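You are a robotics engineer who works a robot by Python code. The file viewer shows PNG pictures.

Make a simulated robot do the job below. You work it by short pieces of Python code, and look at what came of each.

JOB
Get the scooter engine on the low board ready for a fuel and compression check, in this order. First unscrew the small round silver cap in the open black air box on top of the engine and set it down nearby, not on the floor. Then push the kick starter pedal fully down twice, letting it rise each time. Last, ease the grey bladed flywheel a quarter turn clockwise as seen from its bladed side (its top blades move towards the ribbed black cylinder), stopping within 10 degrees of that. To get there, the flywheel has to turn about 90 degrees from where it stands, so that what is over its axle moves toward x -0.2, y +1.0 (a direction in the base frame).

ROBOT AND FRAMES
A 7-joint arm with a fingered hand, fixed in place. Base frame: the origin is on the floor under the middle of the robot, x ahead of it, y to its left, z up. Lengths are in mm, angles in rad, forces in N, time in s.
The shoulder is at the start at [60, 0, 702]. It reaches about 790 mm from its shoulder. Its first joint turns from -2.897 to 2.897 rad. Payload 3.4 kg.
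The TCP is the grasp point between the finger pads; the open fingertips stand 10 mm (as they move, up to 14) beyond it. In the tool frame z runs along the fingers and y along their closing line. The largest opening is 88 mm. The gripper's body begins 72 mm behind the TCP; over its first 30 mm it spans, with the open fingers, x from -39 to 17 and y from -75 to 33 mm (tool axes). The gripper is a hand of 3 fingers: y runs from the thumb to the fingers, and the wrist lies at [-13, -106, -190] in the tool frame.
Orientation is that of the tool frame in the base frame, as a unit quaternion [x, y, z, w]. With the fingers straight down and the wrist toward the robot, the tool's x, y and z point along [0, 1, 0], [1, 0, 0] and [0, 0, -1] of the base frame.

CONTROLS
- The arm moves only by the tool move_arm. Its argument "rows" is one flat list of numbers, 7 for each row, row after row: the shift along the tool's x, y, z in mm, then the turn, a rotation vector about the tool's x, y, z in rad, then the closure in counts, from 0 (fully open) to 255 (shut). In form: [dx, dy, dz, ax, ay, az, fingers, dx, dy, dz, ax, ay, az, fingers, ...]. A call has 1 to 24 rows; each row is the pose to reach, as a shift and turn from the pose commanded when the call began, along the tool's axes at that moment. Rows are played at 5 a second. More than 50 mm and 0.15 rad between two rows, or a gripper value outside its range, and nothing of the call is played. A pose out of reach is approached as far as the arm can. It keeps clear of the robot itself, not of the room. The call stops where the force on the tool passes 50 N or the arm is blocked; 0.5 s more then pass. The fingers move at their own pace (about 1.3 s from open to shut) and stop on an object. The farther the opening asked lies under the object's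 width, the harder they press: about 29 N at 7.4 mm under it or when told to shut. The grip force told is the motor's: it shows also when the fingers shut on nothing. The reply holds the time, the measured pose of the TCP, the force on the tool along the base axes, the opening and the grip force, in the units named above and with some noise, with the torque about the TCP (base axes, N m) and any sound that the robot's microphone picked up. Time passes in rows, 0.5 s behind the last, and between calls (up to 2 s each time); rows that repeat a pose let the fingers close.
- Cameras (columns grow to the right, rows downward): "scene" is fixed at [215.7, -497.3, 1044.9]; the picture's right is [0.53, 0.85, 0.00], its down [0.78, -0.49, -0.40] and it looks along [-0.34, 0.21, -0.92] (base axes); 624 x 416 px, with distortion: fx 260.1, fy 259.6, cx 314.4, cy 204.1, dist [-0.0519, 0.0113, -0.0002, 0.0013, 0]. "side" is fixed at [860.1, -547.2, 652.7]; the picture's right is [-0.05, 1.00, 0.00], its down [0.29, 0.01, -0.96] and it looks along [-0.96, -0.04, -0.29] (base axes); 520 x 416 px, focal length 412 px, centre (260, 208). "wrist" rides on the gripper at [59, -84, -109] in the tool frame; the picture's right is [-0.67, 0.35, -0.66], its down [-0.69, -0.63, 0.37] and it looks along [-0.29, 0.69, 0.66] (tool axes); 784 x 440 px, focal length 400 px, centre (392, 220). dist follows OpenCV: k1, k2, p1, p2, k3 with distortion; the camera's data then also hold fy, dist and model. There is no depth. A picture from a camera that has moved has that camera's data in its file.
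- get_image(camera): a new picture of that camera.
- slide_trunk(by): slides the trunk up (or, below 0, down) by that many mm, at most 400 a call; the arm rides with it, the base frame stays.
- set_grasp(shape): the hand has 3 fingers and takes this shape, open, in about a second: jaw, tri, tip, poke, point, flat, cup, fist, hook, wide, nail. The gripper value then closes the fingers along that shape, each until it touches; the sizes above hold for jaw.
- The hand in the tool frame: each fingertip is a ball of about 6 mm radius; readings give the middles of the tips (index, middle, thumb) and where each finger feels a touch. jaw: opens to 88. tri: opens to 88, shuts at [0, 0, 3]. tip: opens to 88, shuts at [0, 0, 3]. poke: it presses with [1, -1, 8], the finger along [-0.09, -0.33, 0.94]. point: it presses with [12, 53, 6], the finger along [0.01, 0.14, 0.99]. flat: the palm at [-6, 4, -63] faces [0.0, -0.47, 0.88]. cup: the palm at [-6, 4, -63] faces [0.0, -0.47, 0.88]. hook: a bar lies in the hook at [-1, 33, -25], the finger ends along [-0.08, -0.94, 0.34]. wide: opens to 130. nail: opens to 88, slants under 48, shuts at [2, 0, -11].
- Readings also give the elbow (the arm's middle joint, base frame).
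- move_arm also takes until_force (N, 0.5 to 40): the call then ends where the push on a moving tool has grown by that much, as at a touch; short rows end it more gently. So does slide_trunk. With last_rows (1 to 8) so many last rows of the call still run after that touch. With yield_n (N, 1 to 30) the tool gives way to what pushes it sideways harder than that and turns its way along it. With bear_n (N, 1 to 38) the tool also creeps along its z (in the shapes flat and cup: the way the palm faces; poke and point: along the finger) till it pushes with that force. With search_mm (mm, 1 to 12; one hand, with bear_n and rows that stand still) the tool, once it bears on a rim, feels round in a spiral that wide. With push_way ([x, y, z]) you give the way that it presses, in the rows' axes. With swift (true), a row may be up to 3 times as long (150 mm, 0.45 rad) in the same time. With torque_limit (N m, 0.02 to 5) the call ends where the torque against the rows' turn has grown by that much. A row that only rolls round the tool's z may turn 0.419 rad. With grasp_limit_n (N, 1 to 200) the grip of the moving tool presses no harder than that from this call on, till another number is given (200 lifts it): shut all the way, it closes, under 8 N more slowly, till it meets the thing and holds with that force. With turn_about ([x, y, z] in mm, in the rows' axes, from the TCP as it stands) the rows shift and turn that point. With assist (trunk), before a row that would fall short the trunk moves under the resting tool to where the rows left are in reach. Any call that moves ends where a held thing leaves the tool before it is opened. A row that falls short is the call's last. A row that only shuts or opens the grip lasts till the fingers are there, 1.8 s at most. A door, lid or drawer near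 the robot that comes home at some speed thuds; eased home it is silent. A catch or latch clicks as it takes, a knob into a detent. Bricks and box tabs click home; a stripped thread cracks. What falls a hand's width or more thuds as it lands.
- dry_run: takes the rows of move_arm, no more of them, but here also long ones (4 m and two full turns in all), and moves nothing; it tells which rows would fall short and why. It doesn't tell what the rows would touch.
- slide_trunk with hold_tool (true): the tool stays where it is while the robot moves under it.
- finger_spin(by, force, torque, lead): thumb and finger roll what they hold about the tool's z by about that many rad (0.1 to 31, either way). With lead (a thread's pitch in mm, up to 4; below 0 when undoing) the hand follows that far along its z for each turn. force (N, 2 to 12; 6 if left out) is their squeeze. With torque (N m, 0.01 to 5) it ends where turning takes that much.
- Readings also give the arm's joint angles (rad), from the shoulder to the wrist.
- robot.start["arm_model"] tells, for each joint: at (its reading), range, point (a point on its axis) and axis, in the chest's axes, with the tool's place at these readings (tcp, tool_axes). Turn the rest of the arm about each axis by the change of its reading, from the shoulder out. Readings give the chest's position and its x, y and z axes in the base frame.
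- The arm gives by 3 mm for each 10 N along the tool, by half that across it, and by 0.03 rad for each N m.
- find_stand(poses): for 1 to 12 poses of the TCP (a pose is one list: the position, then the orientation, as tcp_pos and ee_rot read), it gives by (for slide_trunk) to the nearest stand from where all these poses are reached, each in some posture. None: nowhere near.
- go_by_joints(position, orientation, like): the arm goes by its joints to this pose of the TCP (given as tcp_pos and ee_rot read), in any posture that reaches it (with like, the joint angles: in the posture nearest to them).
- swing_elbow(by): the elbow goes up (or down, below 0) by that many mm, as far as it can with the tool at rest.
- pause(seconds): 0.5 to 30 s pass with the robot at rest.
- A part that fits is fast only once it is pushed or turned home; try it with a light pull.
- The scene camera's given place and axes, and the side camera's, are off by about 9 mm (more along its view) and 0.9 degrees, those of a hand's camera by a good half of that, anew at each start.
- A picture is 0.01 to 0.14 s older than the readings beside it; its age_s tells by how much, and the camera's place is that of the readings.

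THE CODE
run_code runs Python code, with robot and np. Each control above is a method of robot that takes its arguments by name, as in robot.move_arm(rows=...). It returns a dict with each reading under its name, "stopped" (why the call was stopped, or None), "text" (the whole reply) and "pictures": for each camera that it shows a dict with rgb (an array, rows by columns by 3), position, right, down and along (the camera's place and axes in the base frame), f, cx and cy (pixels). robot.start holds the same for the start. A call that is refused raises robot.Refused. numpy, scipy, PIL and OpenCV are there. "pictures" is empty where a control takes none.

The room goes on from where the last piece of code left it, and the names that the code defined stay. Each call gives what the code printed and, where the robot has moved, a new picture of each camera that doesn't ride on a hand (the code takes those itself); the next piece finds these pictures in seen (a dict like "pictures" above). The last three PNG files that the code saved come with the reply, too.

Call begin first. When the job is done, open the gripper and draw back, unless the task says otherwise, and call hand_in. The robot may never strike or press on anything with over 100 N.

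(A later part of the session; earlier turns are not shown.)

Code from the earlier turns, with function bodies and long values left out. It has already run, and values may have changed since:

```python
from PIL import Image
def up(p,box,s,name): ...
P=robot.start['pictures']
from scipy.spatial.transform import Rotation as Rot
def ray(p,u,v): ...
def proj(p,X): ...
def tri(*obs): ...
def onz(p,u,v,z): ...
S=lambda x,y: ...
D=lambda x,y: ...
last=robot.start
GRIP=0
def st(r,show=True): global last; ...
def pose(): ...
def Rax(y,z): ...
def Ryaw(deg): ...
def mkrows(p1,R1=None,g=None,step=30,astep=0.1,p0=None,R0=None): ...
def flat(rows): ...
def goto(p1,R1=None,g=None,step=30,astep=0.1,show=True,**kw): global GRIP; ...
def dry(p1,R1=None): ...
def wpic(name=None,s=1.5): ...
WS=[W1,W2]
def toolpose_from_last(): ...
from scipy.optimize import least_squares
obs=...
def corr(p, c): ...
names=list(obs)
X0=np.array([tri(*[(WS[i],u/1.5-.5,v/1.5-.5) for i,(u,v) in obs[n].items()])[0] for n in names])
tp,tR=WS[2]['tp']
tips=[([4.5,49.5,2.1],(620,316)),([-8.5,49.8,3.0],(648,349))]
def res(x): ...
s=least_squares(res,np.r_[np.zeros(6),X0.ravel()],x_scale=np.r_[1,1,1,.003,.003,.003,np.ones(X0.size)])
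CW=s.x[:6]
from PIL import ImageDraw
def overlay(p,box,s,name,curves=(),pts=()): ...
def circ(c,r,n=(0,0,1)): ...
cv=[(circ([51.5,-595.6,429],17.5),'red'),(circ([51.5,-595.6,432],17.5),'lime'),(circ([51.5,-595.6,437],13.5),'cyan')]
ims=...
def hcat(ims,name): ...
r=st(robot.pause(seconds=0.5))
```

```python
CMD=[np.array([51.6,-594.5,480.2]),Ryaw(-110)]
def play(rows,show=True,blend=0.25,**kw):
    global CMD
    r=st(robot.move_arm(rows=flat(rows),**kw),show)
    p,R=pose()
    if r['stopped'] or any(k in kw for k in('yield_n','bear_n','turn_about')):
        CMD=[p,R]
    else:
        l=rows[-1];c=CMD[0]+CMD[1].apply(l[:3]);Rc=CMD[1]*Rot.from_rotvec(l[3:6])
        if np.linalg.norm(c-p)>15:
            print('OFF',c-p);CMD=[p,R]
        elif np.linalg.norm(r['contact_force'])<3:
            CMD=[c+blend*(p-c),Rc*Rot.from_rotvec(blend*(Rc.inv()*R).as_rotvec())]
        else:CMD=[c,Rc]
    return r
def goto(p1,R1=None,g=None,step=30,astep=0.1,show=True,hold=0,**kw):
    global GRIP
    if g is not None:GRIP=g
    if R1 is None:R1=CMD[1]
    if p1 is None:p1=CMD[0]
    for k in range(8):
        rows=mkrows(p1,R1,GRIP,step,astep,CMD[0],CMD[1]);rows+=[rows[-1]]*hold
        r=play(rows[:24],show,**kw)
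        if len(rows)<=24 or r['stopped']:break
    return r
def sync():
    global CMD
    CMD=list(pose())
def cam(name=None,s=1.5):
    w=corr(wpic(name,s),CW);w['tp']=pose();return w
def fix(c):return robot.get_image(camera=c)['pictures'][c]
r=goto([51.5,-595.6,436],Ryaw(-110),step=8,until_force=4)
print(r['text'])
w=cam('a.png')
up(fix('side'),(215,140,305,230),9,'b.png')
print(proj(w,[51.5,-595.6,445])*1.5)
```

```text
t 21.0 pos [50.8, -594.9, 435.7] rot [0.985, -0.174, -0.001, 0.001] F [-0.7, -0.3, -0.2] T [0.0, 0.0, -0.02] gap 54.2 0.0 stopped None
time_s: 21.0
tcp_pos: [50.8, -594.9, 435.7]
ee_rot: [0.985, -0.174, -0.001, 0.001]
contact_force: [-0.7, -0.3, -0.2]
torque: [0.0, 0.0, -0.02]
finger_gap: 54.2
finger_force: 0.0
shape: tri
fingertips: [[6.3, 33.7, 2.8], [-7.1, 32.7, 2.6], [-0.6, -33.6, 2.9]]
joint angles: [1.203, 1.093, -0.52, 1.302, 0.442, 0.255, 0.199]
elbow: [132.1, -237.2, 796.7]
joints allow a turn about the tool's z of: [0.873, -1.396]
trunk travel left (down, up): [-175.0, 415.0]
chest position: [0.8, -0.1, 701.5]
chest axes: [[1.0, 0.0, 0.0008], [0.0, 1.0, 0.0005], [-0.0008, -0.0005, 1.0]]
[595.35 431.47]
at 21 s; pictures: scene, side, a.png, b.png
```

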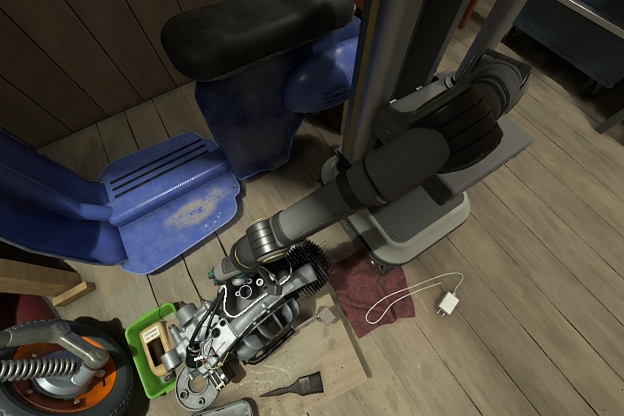

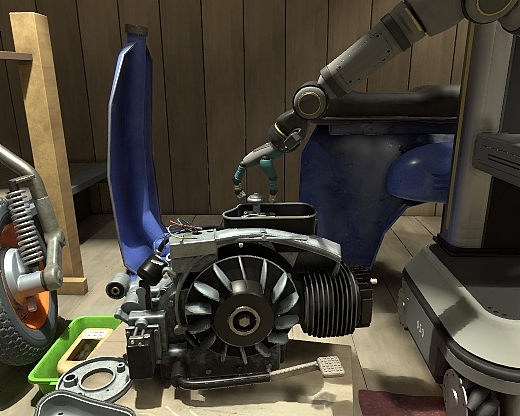

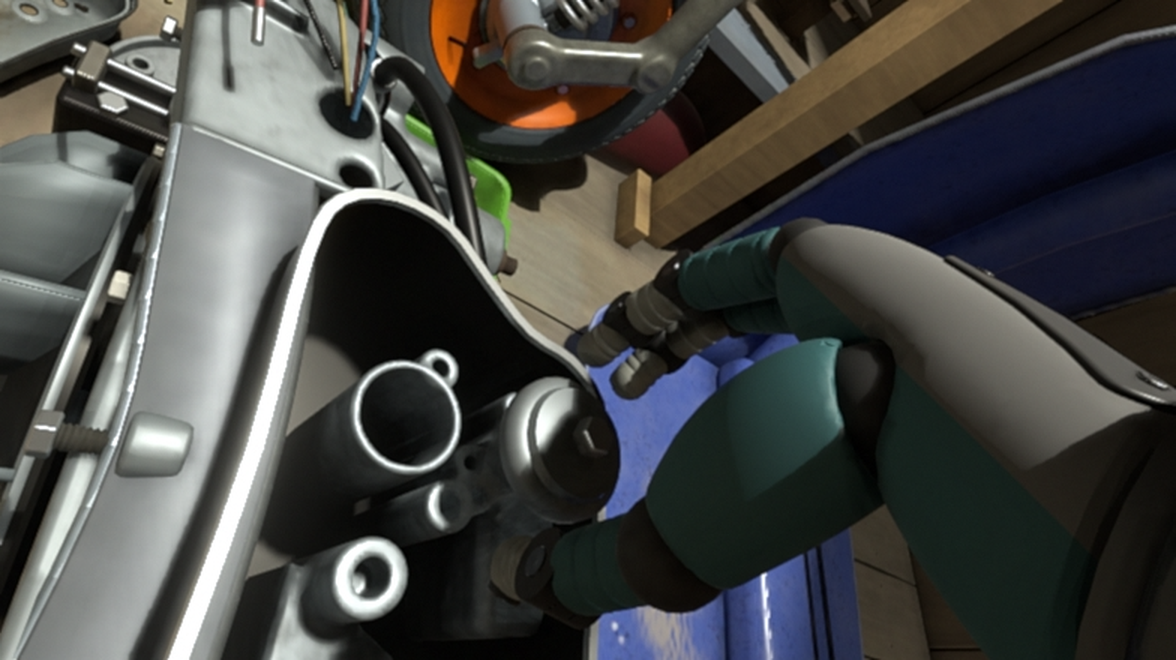

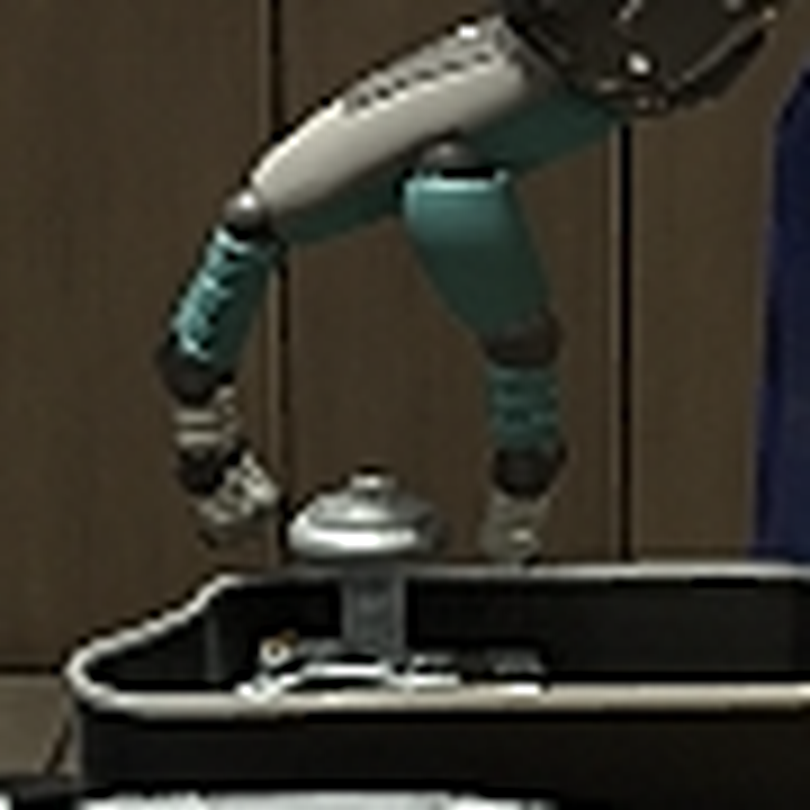

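```python
goto([51.5,-596,435],Ryaw(-110),show=False)
r=goto(None,g=255,hold=2,grasp_limit_n=10);print(r['text'])
r=st(robot.pause(seconds=0.6));print(r['text'])
w=cam('a.png')
up(fix('side'),(215,140,305,230),9,'b.png')
```

```text
t 22.9 pos [48.7, -594.8, 434.0] rot [0.984, -0.176, -0.001, 0.002] F [-0.1, -0.7, 0.4] T [-0.02, -0.05, -0.03] gap 30.4 7.6 stopped None
time_s: 22.9
tcp_pos: [48.7, -594.8, 434.0]
ee_rot: [0.984, -0.176, -0.001, 0.002]
contact_force: [-0.1, -0.7, 0.4]
mean force: [-0.27, -0.37, -0.15]
torque: [-0.02, -0.05, -0.03]
finger_gap: 30.4
finger_force: 7.6
shape: tri
fingertips: [[7.2, 20.6, 2.9], [-9.1, 18.8, 3.1], [0.6, -23.3, 2.0]]
touch: [[6.8, 17.1, 2.5], [-4.7, 15.4, 3.3], [0.1, -19.1, 2.4]]
joint angles: [1.206, 1.096, -0.518, 1.299, 0.442, 0.255, 0.199]
elbow: [132.6, -233.9, 794.7]
joints allow a turn about the tool's z of: [0.873, -1.396]
trunk travel left (down, up): [-175.0, 415.0]
chest position: [0.7, -0.1, 701.5]
chest axes: [[1.0, 0.0, 0.0008], [0.0, 1.0, 0.0006], [-0.0008, -0.0006, 1.0]]
t 23.5 pos [48.8, -594.7, 434.0] rot [0.984, -0.176, -0.002, 0.003] F [-0.6, -0.7, 0.1] T [-0.02, -0.05, -0.07] gap 30.4 8.3 stopped None
time_s: 23.5
tcp_pos: [48.8, -594.7, 434.0]
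ee_rot: [0.984, -0.176, -0.002, 0.003]
contact_force: [-0.6, -0.7, 0.1]
mean force: [-0.11, 0.07, 0.04]
torque: [-0.02, -0.05, -0.07]
finger_gap: 30.4
finger_force: 8.3
shape: tri
fingertips: [[7.1, 21.4, 3.2], [-9.1, 18.8, 3.1], [0.6, -23.3, 2.0]]
touch: [[7.1, 17.0, 2.5], [-4.7, 15.1, 3.2], [-0.1, -18.8, 2.7]]
joint angles: [1.206, 1.096, -0.518, 1.299, 0.442, 0.253, 0.199]
elbow: [132.6, -233.9, 794.7]
trunk travel left (down, up): [-175.0, 415.0]
chest position: [0.7, -0.1, 701.5]
chest axes: [[1.0, 0.0, 0.0008], [0.0, 1.0, 0.0006], [-0.0008, -0.0006, 1.0]]
at 24 s; pictures: scene, side, a.png, b.png
```

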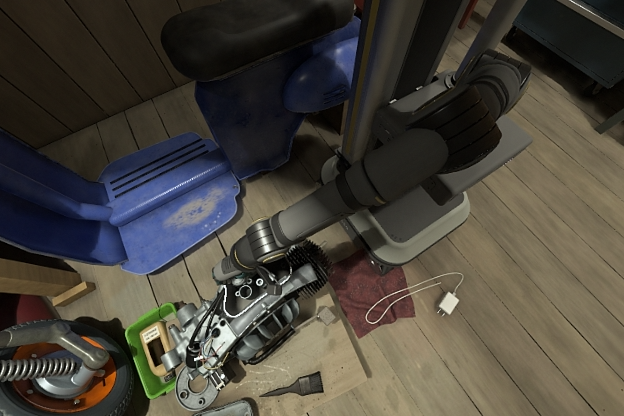

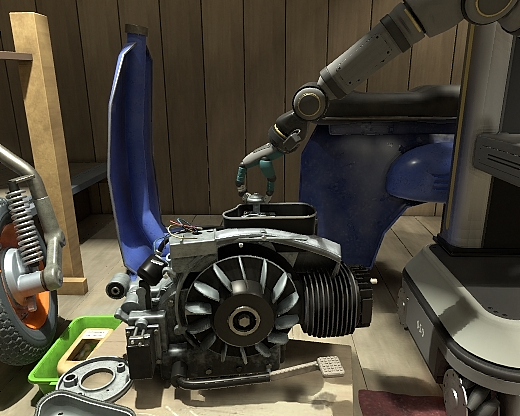

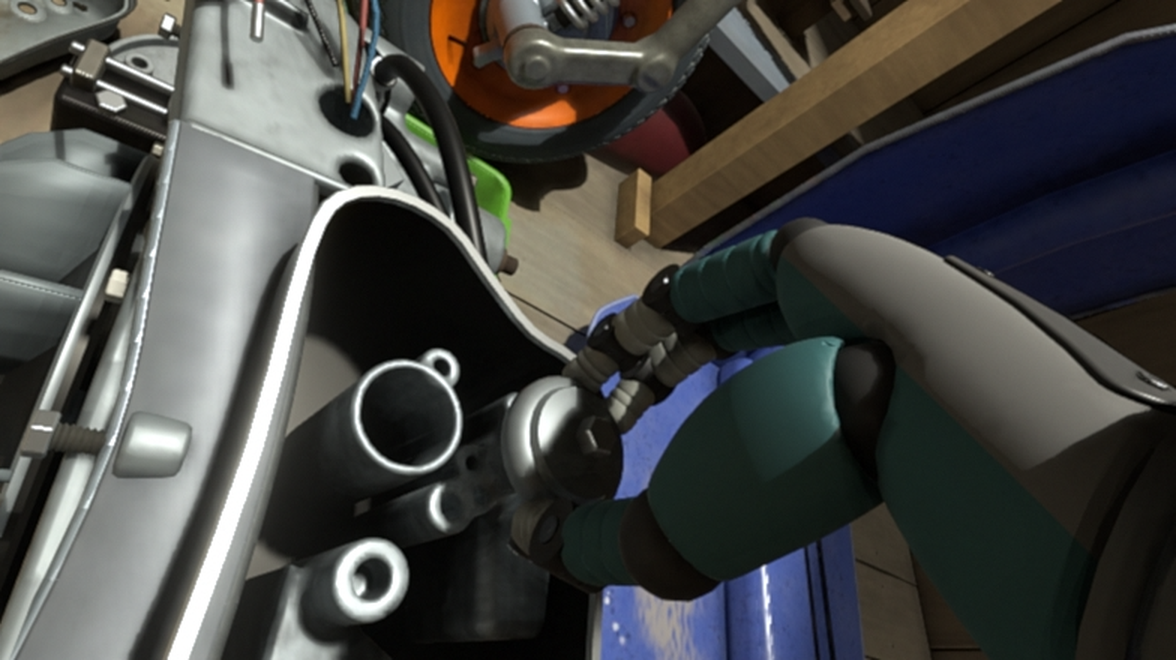

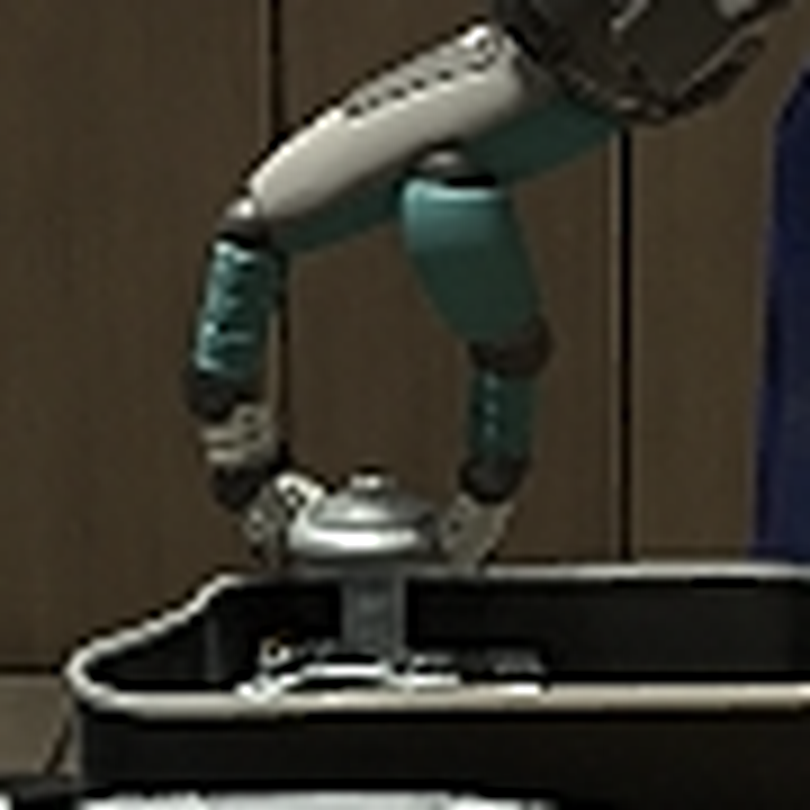

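```python
C=np.array([52.2,-595.3,434.5])
goto(None,g=115,hold=3,show=False)
goto([52.2,-595.3,434.5],Ryaw(-125),astep=0.08)
r=goto(None,g=255,hold=2,grasp_limit_n=20);print(r['fingertips'],r.get('touch'))
w0=cam()
for a in (-115,-105,-90):
    r=goto(C,Ryaw(a),astep=0.05,torque_limit=0.8);print(r['fingertips'],r.get('touch'))
    if r['stopped']:break
print(r['text'])
w1=cam()
hcat([overlay(w,(300,220,460,380),5,None) for w in (w0,w1)],'a.png')
```

```text
t 26.8 pos [53.3, -597.1, 434.7] rot [0.954, -0.299, 0.002, 0.0] F [-0.2, -0.4, 0.6] T [0.01, -0.01, 0.04] gap 47.6 0.0 stopped None
t 28.3 pos [54.6, -596.8, 435.4] rot [0.953, -0.302, 0.002, -0.001] F [0.1, 0.9, -0.2] T [-0.03, -0.03, -0.06] gap 28.8 14.8 stopped None
[[8.1, 19.9, 2.5], [-7.0, 20.1, 2.5], [0.4, -21.7, 2.3]] [[7.3, 16.7, 3.2], [-6.0, 17.1, 3.1], [0.2, -17.8, 1.8]]
t 29.7 pos [52.7, -595.6, 434.9] rot [0.976, -0.218, 0.0, 0.0] F [2.1, -2.8, 2.0] T [-0.01, -0.01, -0.13] gap 27.6 20.5 stopped None
[[6.8, 20.2, 3.4], [-7.7, 19.5, 2.8], [2.3, -21.2, 1.8]] [[6.0, 17.2, 3.5], [-7.5, 17.2, 2.8], [1.2, -18.0, 1.8]]
t 31.0 pos [55.4, -595.4, 434.9] rot [0.991, -0.133, -0.001, 0.001] F [4.4, -2.8, 1.6] T [-0.04, 0.01, -0.04] gap 27.1 19.9 stopped None
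[[7.7, 19.5, 2.8], [-7.7, 19.5, 2.8], [-1.0, -21.7, 1.6]] [[8.0, 16.3, 3.0], [-7.3, 17.1, 2.7], [-2.2, -18.0, 2.1]]
t 32.6 pos [55.7, -595.0, 435.0] rot [1.0, 0.001, 0.001, 0.001] F [6.0, 0.6, 0.7] T [0.02, 0.0, -0.03] gap 26.5 19.7 stopped None
[[7.7, 19.5, 2.8], [-7.1, 20.2, 3.6], [-2.1, -22.4, 2.0]] [[6.7, 16.7, 2.7], [-5.8, 17.3, 3.4], [-2.5, -17.7, 2.2]]
time_s: 32.6
tcp_pos: [55.7, -595.0, 435.0]
ee_rot: [1.0, 0.001, 0.001, 0.001]
contact_force: [6.0, 0.6, 0.7]
torque: [0.02, 0.0, -0.03]
finger_gap: 26.5
finger_force: 19.7
shape: tri
fingertips: [[7.7, 19.5, 2.8], [-7.1, 20.2, 3.6], [-2.1, -22.4, 2.0]]
touch: [[6.7, 16.7, 2.7], [-5.8, 17.3, 3.4], [-2.5, -17.7, 2.2]]
joint angles: [1.573, 1.009, -0.051, 1.312, 0.309, 0.178, -0.304]
elbow: [58.2, -239.6, 811.3]
joints allow a turn about the tool's z of: [1.222, -1.047]
trunk travel left (down, up): [-175.0, 415.0]
chest position: [0.8, -0.0, 701.5]
chest axes: [[1.0, 0.0, 0.0007], [0.0, 1.0, 0.0004], [-0.0007, -0.0004, 1.0]]
at 33 s; pictures: scene, side, a.png
```

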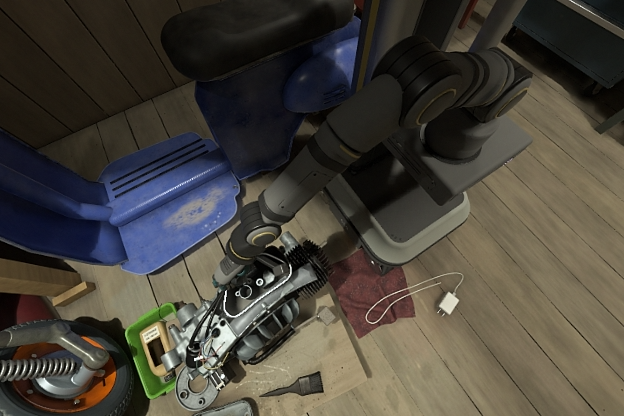

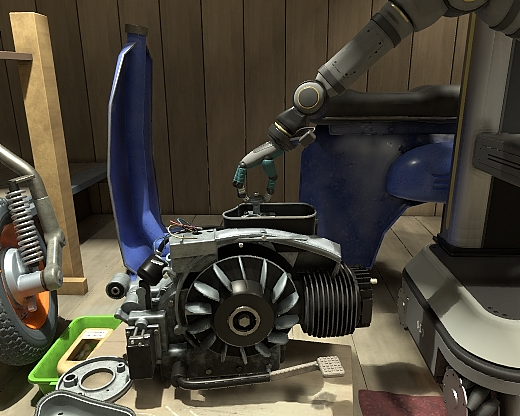

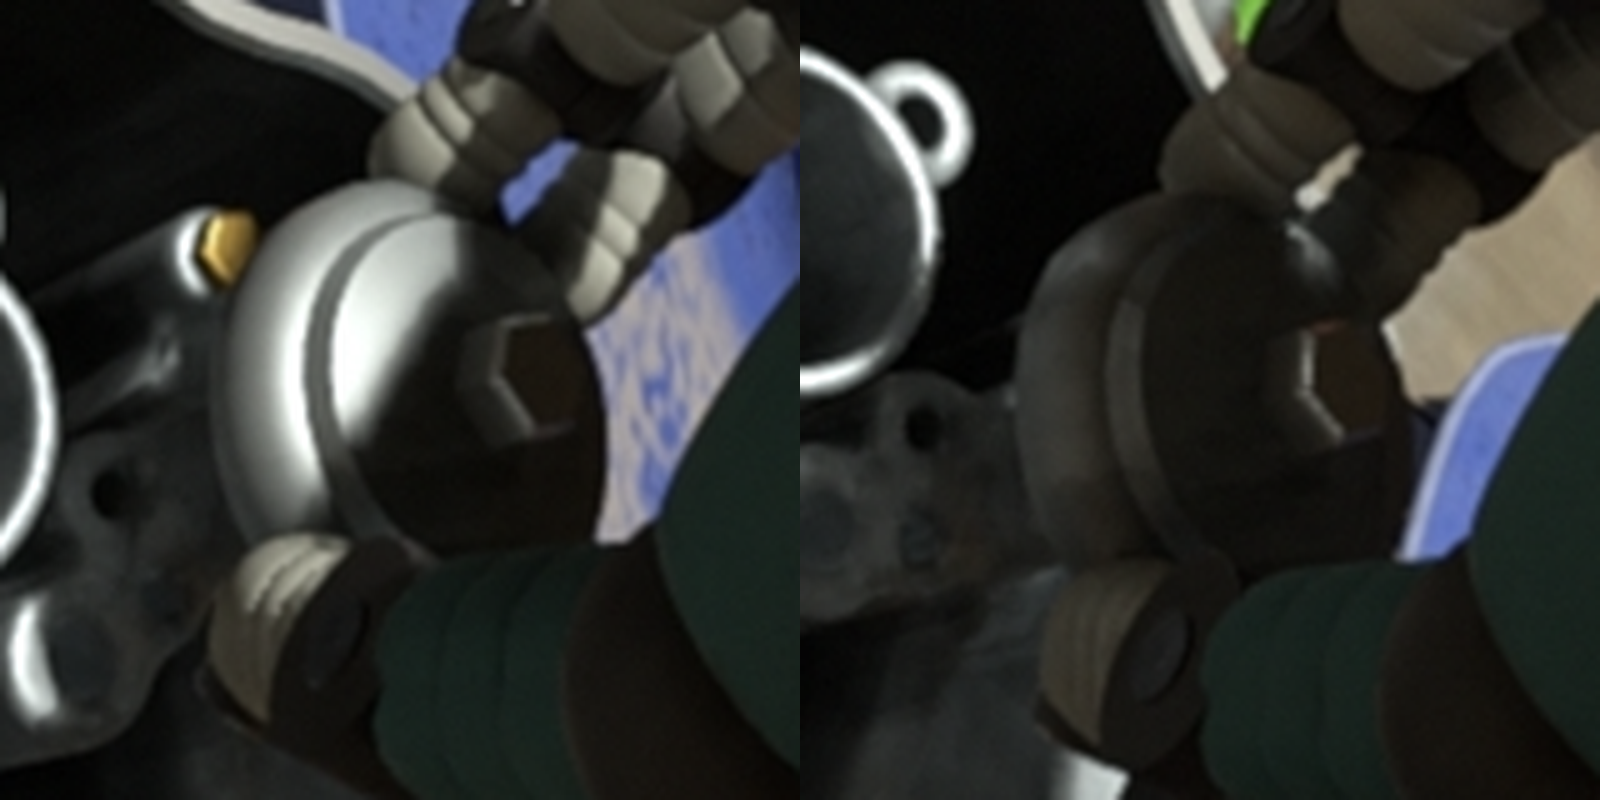

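```python
def meanF(s=0.5):
    r=st(robot.pause(seconds=s),False);return np.array(r['mean force'])
def stroke_to(a0,a1,stepdeg=20):
    global C
    n=int(np.ceil(abs(a1-a0)/stepdeg))
    for a in np.linspace(a0,a1,n+1)[1:]:
        F=np.array(last['contact_force'])
        C[:2]+=np.clip(0.25*F[:2],-1.5,1.5);C[2]+=np.clip(0.15*(F[2]+1),-0.5,0.8)
        r=goto(C.copy(),Ryaw(a),astep=0.08,show=False,torque_limit=0.8)
        print('yaw %.0f'%a,'C',C,'pos',r['tcp_pos'],'F',r['contact_force'],'T',r['torque'],'gap',r['finger_gap'],r['stopped'],r.get('sound'))
        if r['stopped']:return False
    return True
def pulltest(d=3):
    c0=CMD[0].copy();F0=meanF();z0=last['tcp_pos'][2]
    r=goto(c0+[0,0,d],step=1.5,show=False);F1=meanF();z1=last['tcp_pos'][2]
    print('pull',F0,F1,z1-z0,last['fingertips'],last.get('touch'))
    return c0,F1[2]-F0[2],F1[2]
C=np.array([53.5,-595.2,434.7])
stroke_to(-90,-45)
c0,dF,Fz=pulltest()
w1=cam();overlay(w1,(300,220,460,380),5,'a.png')
```

```text
yaw -75 C [  55.   -595.05  434.95] pos [56.2, -593.8, 436.2] F [0.5, -0.2, 0.9] T [0.01, 0.05, 0.03] gap 27.1 None None
yaw -60 C [  55.12 -595.1   435.24] pos [55.1, -594.5, 435.0] F [-0.3, 3.0, 1.5] T [0.04, 0.01, 0.0] gap 27.1 None None
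yaw -45 C [  55.05 -594.35  435.62] pos [54.9, -594.4, 434.7] F [-0.5, 0.1, 1.3] T [-0.01, 0.01, -0.01] gap 28.3 None None
pull [0.4  0.08 1.66] [ 1.29  1.36 -2.13] 2.5 [[9.0, 18.3, 2.8], [-7.0, 20.1, 3.2], [-0.9, -22.2, 1.8]] [[7.1, 15.3, 3.9], [-7.0, 17.0, 4.1], [-0.9, -19.2, 3.6]]
at 39 s; pictures: scene, side, a.png
```

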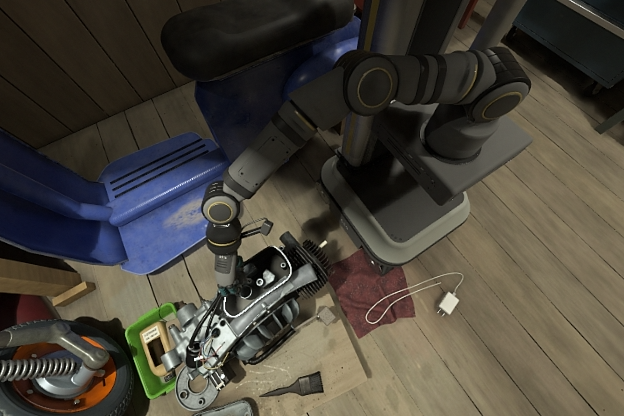

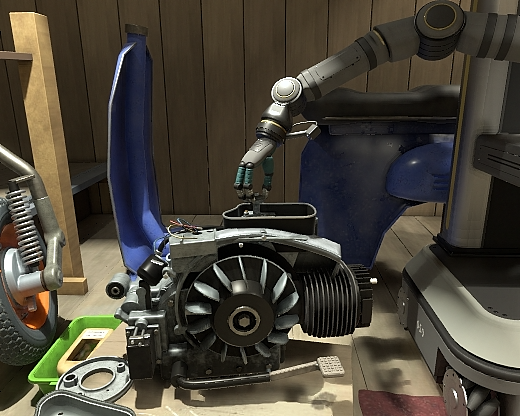

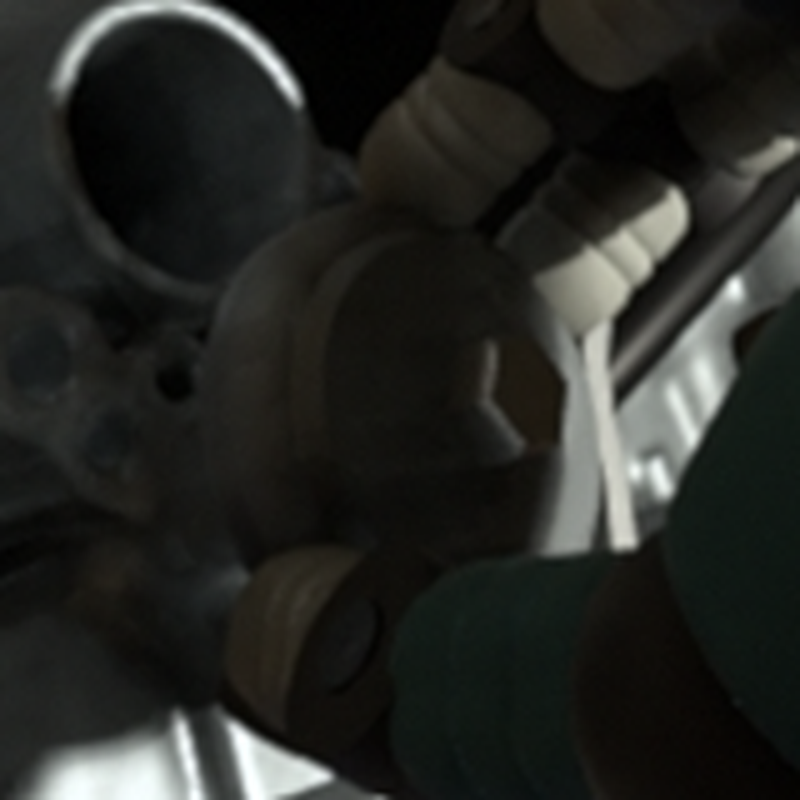

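```python
total=80
def cycle(z):
    global C,total
    goto(np.r_[CMD[0][:2],z],show=False)
    goto(None,g=110,hold=3,show=False)
    C=np.array([52.8,-595.6,z])
    goto(C.copy(),Ryaw(-128),astep=0.12,show=False,hold=1)
    r=goto(None,g=255,hold=2,grasp_limit_n=20,show=False);print('grip',r['tcp_pos'],r['contact_force'],r.get('touch'))
    ok=stroke_to(-128,-44,21);total+=84
    c0,dF,Fz=pulltest(3.5)
    return ok,dF,Fz
zc=435.0
for i in range(2):
    ok,dF,Fz=cycle(zc);zc+=0.4
    print('TOTAL',total,dF,Fz)
    if not ok or Fz>-1.2 or dF>-2:break
w1=cam();overlay(w1,(300,220,460,380),5,'a.png')
up(fix('side'),(215,140,305,230),9,'b.png')
```

```text
grip [52.7, -597.0, 435.0] [-1.9, 1.9, 0.1] [[6.7, 16.1, 3.7], [-6.7, 16.5, 2.8], [0.8, -19.0, 2.3]]
yaw -107 C [  52.32 -595.12  435.17] pos [52.8, -596.5, 435.2] F [-1.1, -2.3, 0.7] T [-0.04, 0.04, 0.0] gap 26.7 None None
yaw -86 C [  52.05 -595.7   435.42] pos [52.9, -596.8, 435.4] F [-0.1, -2.0, -0.1] T [-0.07, -0.05, -0.01] gap 26.9 None None
yaw -65 C [  52.02 -596.2   435.56] pos [51.2, -596.4, 434.6] F [2.3, 0.5, 0.2] T [-0.01, 0.0, -0.02] gap 26.8 None None
yaw -44 C [  52.6  -596.08  435.74] pos [51.6, -596.0, 434.5] F [1.0, -2.4, 0.3] T [-0.06, -0.04, 0.01] gap 26.8 None None
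pull [ 1.04 -3.1  -0.24] [ 1.53 -2.01 -5.08] 1.8999999999999773 [[7.1, 20.5, 4.5], [-7.9, 20.2, 3.8], [-1.7, -20.7, 1.8]] [[6.8, 16.5, 3.6], [-5.9, 17.0, 3.9], [-0.8, -18.3, 3.8]]
TOTAL 164 -4.84 -5.08
grip [52.6, -595.6, 434.7] [-0.2, -0.5, 0.1] [[4.4, 17.1, 2.7], [-6.0, 17.4, 2.8], [-0.4, -18.3, 2.5]]
yaw -107 C [  52.75 -595.73  435.56] pos [52.8, -595.2, 434.8] F [-1.6, -1.4, -0.3] T [0.03, 0.01, -0.02] gap 28.8 None None
yaw -86 C [  52.35 -596.08  435.67] pos [52.5, -595.5, 435.2] F [0.8, -0.2, 0.6] T [0.06, 0.0, -0.01] gap 28.1 None None
yaw -65 C [  52.55 -596.12  435.91] pos [53.0, -596.2, 436.9] F [1.9, 4.3, -1.0] T [0.12, 0.06, 0.02] gap 27.3 None None
yaw -44 C [  53.03 -595.05  435.91] pos [53.1, -596.5, 438.1] F [0.7, 1.7, 4.6] T [0.03, 0.04, -0.06] gap 28.1 None None
pull [1.11 0.79 4.44] [ 1.1  -0.6   1.98] 1.099999999999966 [[6.4, 19.4, 2.9], [-6.8, 20.3, 3.7], [-1.1, -21.3, 2.4]] [[5.1, 15.6, 6.5], [-5.4, 17.0, 7.5], [-0.9, -16.8, 5.6]]
TOTAL 248 -2.4600000000000004 1.98
at 70 s; pictures: scene, side, a.png, b.png
```

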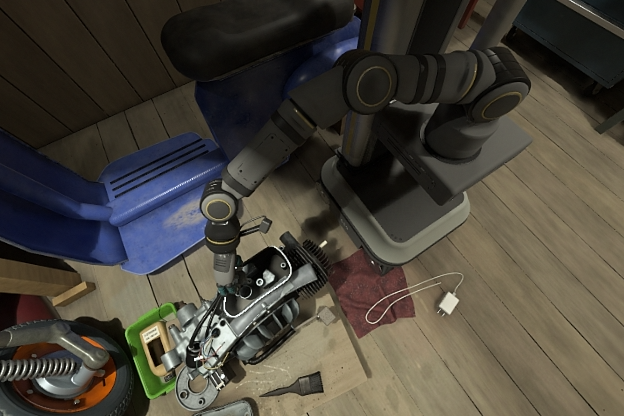

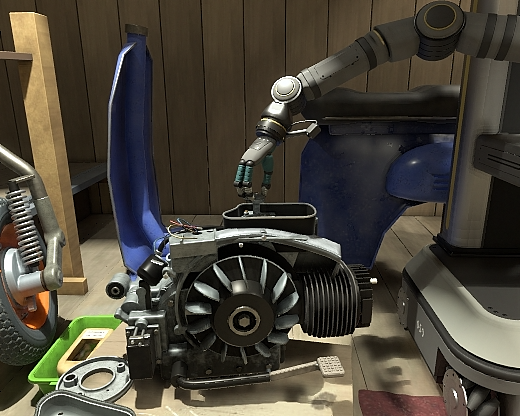

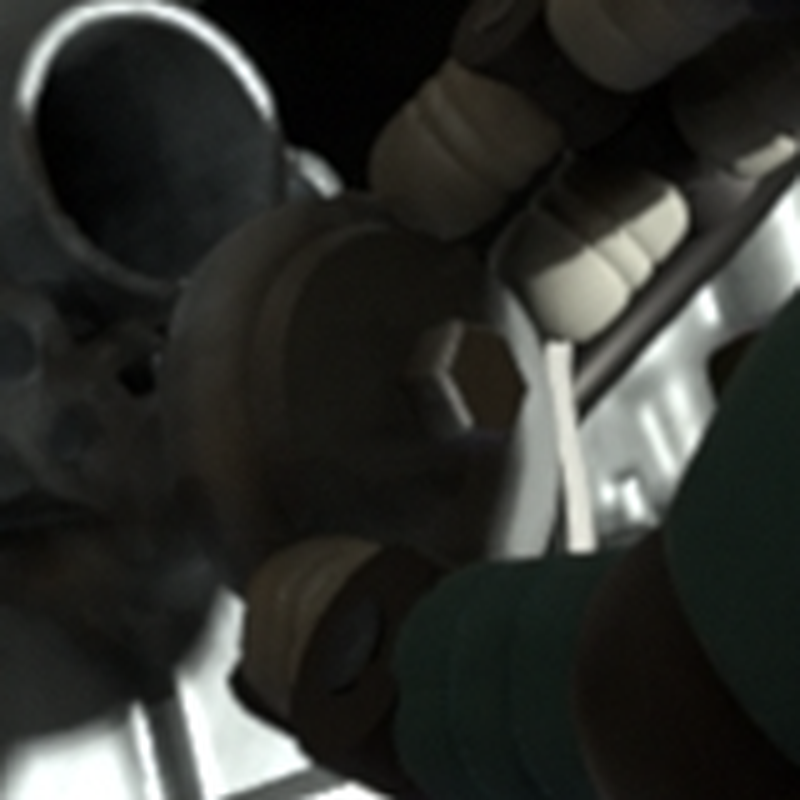

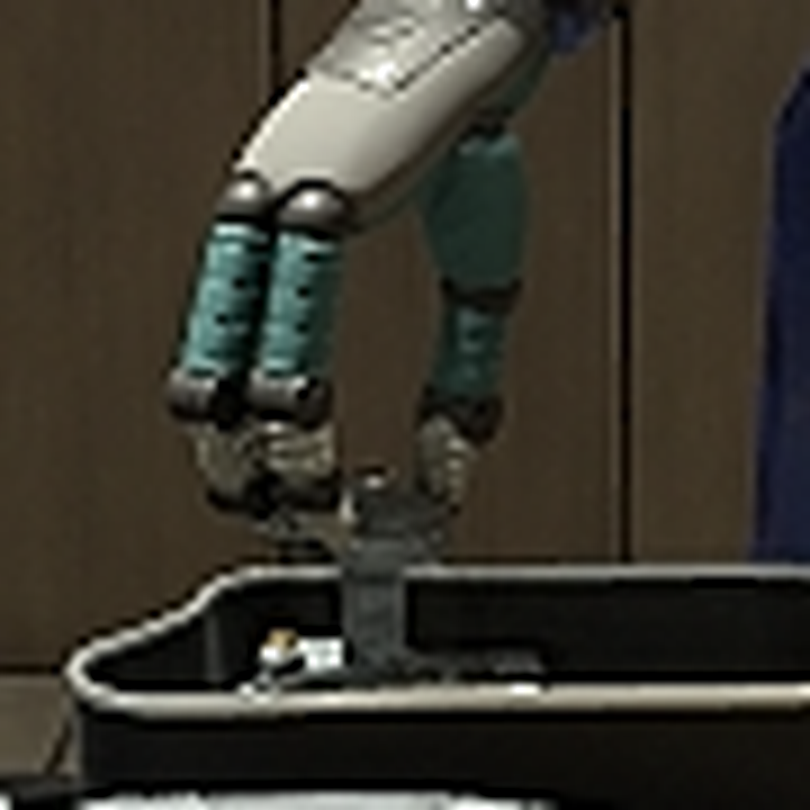

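```python
goto(np.r_[CMD[0][:2],438],show=False)
r=goto(None,g=130,hold=4)
w0=cam();s0=fix('side')
r=goto([52.8,-595.8,433.5],Ryaw(-60),step=3,astep=0.06,hold=1)
w1=cam();s1=fix('side')
cv=[(circ([51.5,-595.6,432],18.5),'red')];pt=[([51.5,-595.6,445],'lime')]
hcat([overlay(w,(300,220,460,380),5,None,cv,pt) for w in (w0,w1)],'a.png')
hcat([overlay(s,(225,165,285,225),12,None) for s in (P['side'],s0,s1)],'b.png')
```

```text
t 74.0 pos [52.3, -595.6, 440.6] rot [0.921, 0.39, 0.001, 0.002] F [0.1, -0.2, 0.9] T [-0.01, 0.0, 0.02] gap 42.5 0.1 stopped None
t 75.8 pos [52.6, -595.1, 433.6] rot [0.966, 0.26, 0.002, 0.0] F [0.5, 0.5, 0.5] T [0.03, 0.0, -0.06] gap 42.5 0.1 stopped None
at 76 s; pictures: scene, side, a.png
```

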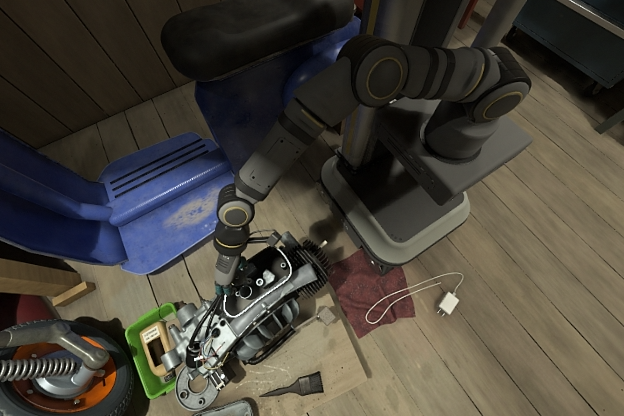

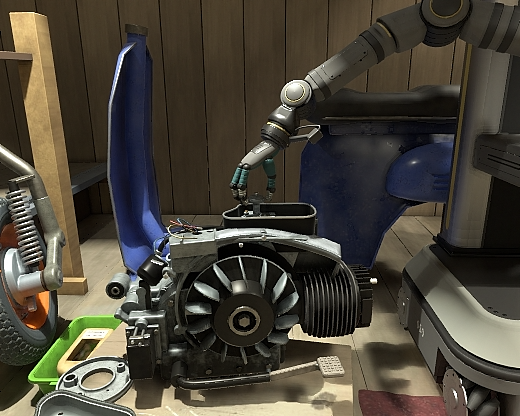

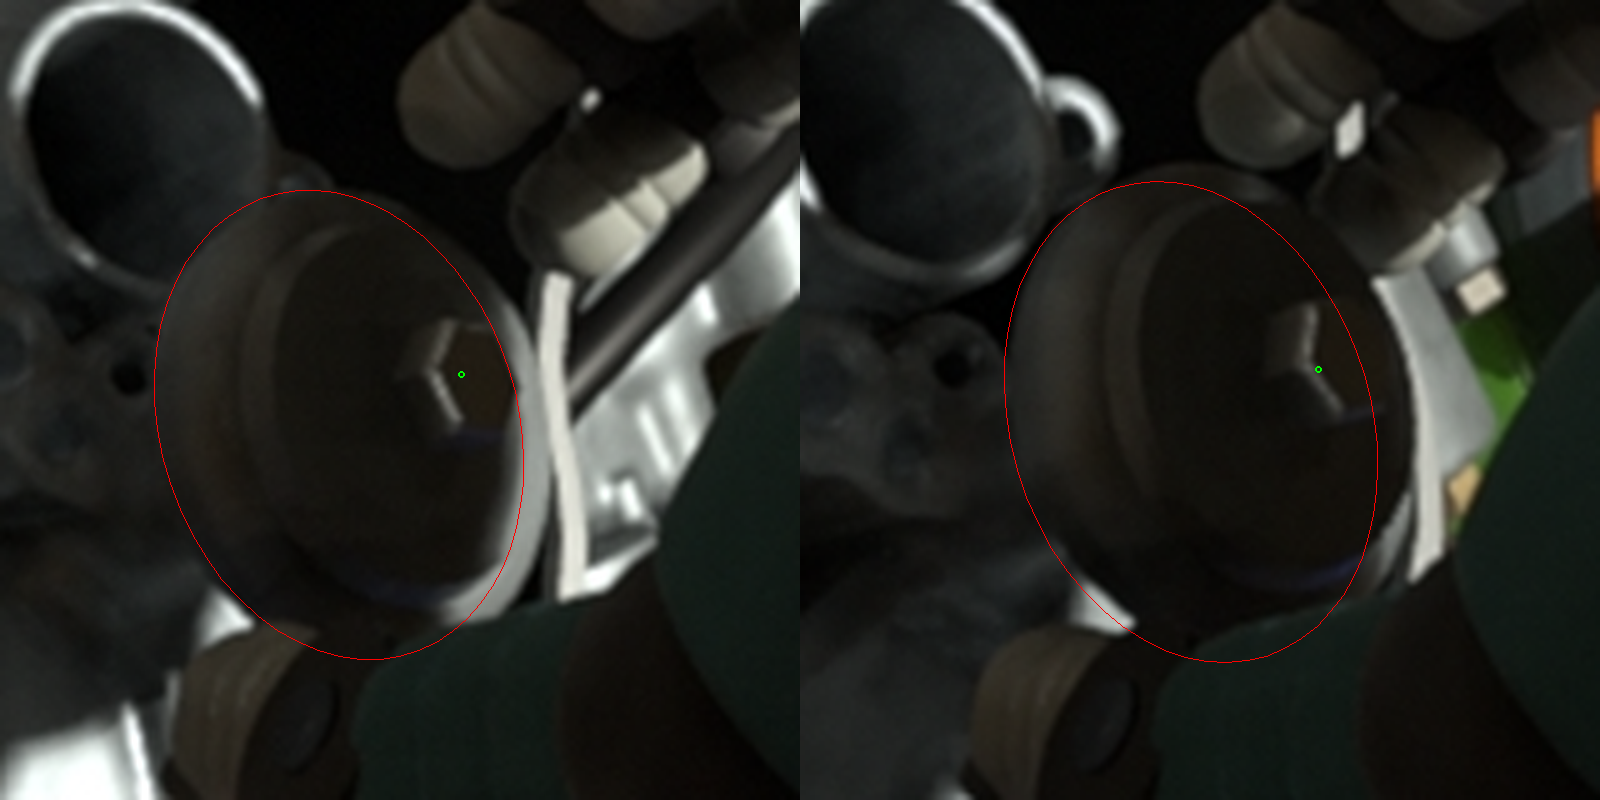

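```python
r=goto(None,g=255,hold=2,grasp_limit_n=14);print(r['fingertips'],r.get('touch'))
c0,dF,Fz=pulltest(4)
w1=cam();overlay(w1,(300,220,460,380),5,'a.png')
up(fix('side'),(215,140,305,230),9,'b.png')
```

```text
t 77.2 pos [52.8, -595.1, 433.7] rot [0.966, 0.26, 0.002, 0.0] F [0.9, -0.6, -0.7] T [0.01, -0.01, -0.02] gap 30.2 10.1 stopped None
[[7.0, 20.6, 3.3], [-6.7, 20.2, 3.2], [-0.1, -22.9, 1.2]] [[6.3, 16.3, 3.8], [-6.5, 17.0, 2.4], [-0.6, -19.5, 2.3]]
pull [ 1.61 -0.79  0.24] [ 1.46  0.08 -6.68] 1.3999999999999773 [[7.0, 20.6, 3.3], [-7.1, 20.1, 3.0], [0.1, -22.3, 2.1]] [[6.1, 16.7, 3.0], [-7.0, 16.5, 3.1], [-0.9, -19.1, 3.5]]
at 79 s; pictures: scene, side, a.png, b.png
```

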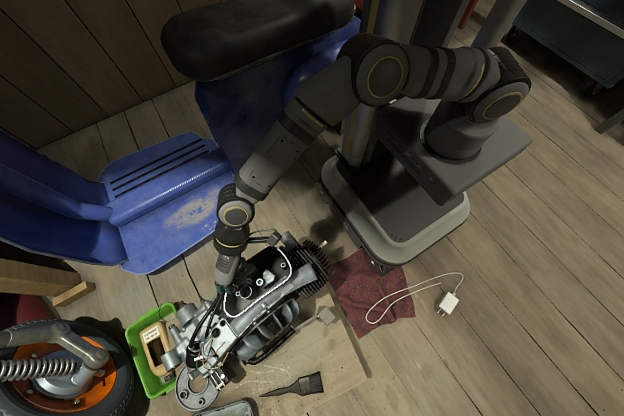

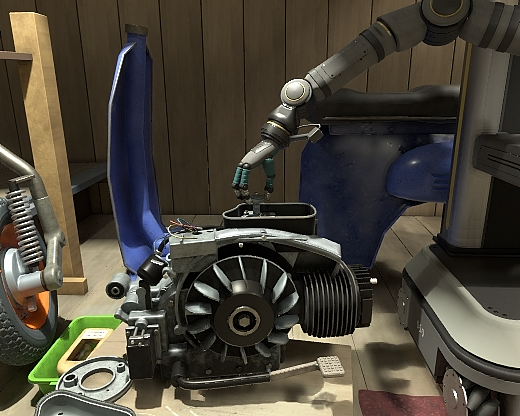

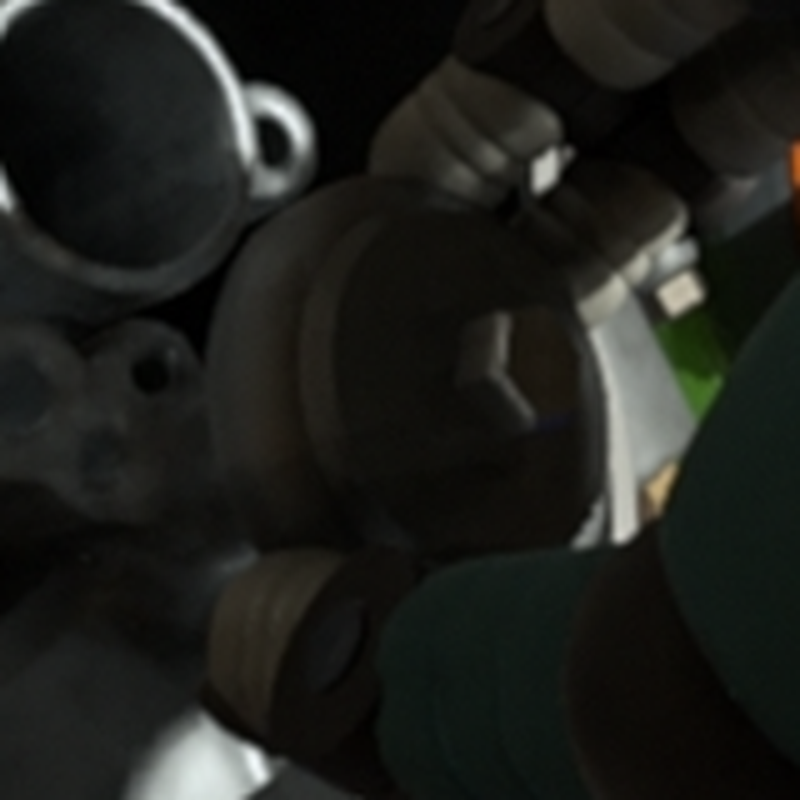

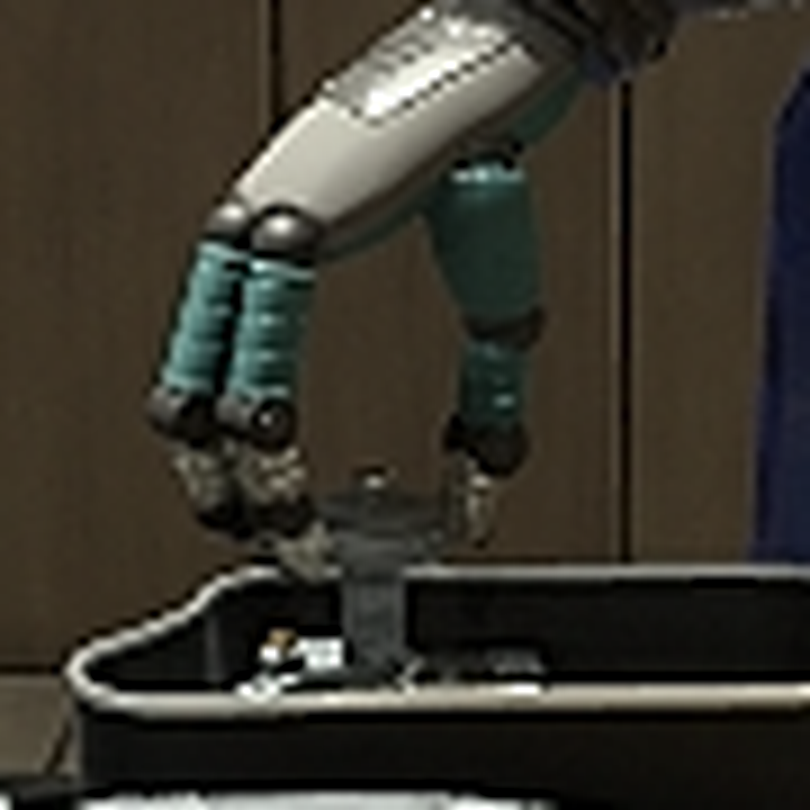

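```python
def stroke_to(a0,a1,stepdeg=20):
    global C
    n=int(np.ceil(abs(a1-a0)/stepdeg))
    for a in np.linspace(a0,a1,n+1)[1:]:
        F=np.array(last['contact_force'])
        C[:2]+=np.clip(0.2*F[:2],-1,1);C[2]+=0.08
        r=goto(C.copy(),Ryaw(a),astep=0.08,show=False,torque_limit=0.8)
        print('yaw %.0f'%a,'pos',r['tcp_pos'],'F',r['contact_force'],'Tz',r['torque'][2],'gap',r['finger_gap'],'tz',[t[2] if t else None for t in r.get('touch',[])],r['stopped'],r.get('sound'))
        if r['stopped']:return False
    return True
def cycle(z):
    global C,total
    goto(np.r_[CMD[0][:2],z],show=False)
    goto(None,g=115,hold=3,show=False)
    C=np.array([52.8,-595.6,z])
    goto(C.copy(),Ryaw(-128),astep=0.12,show=False,hold=1)
    r=goto(None,g=255,hold=2,grasp_limit_n=14,show=False);print('grip',r['tcp_pos'],r['contact_force'],r.get('touch'))
    ok=stroke_to(-128,-44,21);total+=84
    c0,dF,Fz=pulltest(4)
    return ok,dF,Fz
zc=433.5
for i in range(3):
    ok,dF,Fz=cycle(zc);zc+=0.3
    print('TOTAL',total,dF,Fz)
    if not ok or Fz>-1.5 or dF>-2:break
w1=cam();overlay(w1,(300,220,460,380),5,'a.png')
up(fix('side'),(215,140,305,230),9,'b.png')
```

```text
grip [54.4, -597.2, 432.6] [-1.0, -0.7, -0.4] [[6.0, 16.9, 4.3], [-6.8, 17.8, 3.4], [0.4, -18.1, 3.5]]
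yaw -107 pos [54.2, -596.6, 432.8] F [0.7, -1.5, -1.0] Tz -0.02 gap 26.3 tz [4.2, 3.6, 3.4] None None
yaw -86 pos [54.4, -594.5, 434.3] F [2.9, -2.4, -2.4] Tz -0.01 gap 27.1 tz [4.0, 3.6, 2.5] None None
yaw -65 pos [54.7, -594.3, 433.9] F [3.3, 2.2, 0.1] Tz -0.02 gap 27.2 tz [2.5, 3.0, 2.4] None None
yaw -44 pos [54.6, -594.0, 434.3] F [0.9, 3.0, -2.7] Tz -0.02 gap 26.9 tz [3.2, 2.5, 3.6] None None
pull [ 1.21  1.9  -2.71] [ 0.36  2.61 -8.49] 0.0 [[7.2, 19.4, 3.5], [-6.8, 20.1, 3.7], [0.0, -22.0, 3.2]] [[5.5, 14.9, 3.7], [-7.3, 17.3, 3.3], [0.0, -18.9, 2.7]]
TOTAL 332 -5.78 -8.49
grip [53.8, -595.5, 433.5] [-0.3, -1.5, -0.8] [[6.2, 15.7, 3.6], [-6.1, 17.3, 3.3], [0.2, -19.0, 2.5]]
yaw -107 pos [53.9, -595.5, 433.7] F [0.7, -0.2, 0.3] Tz -0.01 gap 29.2 tz [2.9, 3.5, 3.6] None None
yaw -86 pos [52.2, -595.6, 434.3] F [3.6, 0.7, 0.0] Tz -0.01 gap 27.8 tz [2.9, 4.3, 2.7] None None
yaw -65 pos [52.4, -595.1, 434.4] F [5.0, -1.1, -0.1] Tz -0.02 gap 27.8 tz [2.9, 4.0, 1.8] None None
yaw -44 pos [53.6, -594.5, 435.0] F [2.5, 0.9, 0.1] Tz -0.03 gap 27.7 tz [3.1, 4.3, 1.5] None None
pull [2.13 2.05 0.26] [ 1.76  1.24 -6.17] -0.8000000000000114 [[6.2, 19.1, 2.5], [-7.7, 19.2, 5.3], [-0.7, -21.4, 2.1]] [[6.1, 16.1, 3.4], [-6.4, 17.2, 4.1], [-1.9, -17.7, 1.9]]
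TOTAL 416 -6.43 -6.17
grip [51.0, -595.4, 433.8] [-0.8, 1.0, -0.3] [[6.5, 16.3, 3.0], [-5.6, 16.3, 3.4], [0.3, -18.4, 2.8]]
yaw -107 pos [51.5, -595.3, 434.1] F [-1.1, -0.8, -0.3] Tz -0.05 gap 28.5 tz [3.1, 2.9, 2.4] None None
yaw -86 pos [50.9, -595.4, 434.2] F [2.0, -1.4, -0.5] Tz -0.03 gap 28.2 tz [4.4, 2.8, 3.0] None None
yaw -65 pos [52.7, -595.9, 434.8] F [0.6, -2.3, -0.3] Tz -0.02 gap 28.3 tz [3.5, 2.6, 3.1] None None
yaw -44 pos [52.1, -597.0, 434.4] F [1.1, 1.4, 1.1] Tz -0.06 gap 27.8 tz [3.0, 3.9, 3.0] None None
pull [1.41 1.81 0.3 ] [ 1.01  1.25 -6.43] 2.1000000000000227 [[8.2, 18.7, 4.1], [-6.7, 18.7, 3.1], [-1.1, -23.5, 2.0]] [[6.4, 16.4, 3.9], [-6.3, 15.7, 2.8], [0.0, -19.3, 3.1]]
TOTAL 500 -6.7299999999999995 -6.43
at 125 s; pictures: scene, side, a.png, b.png
```

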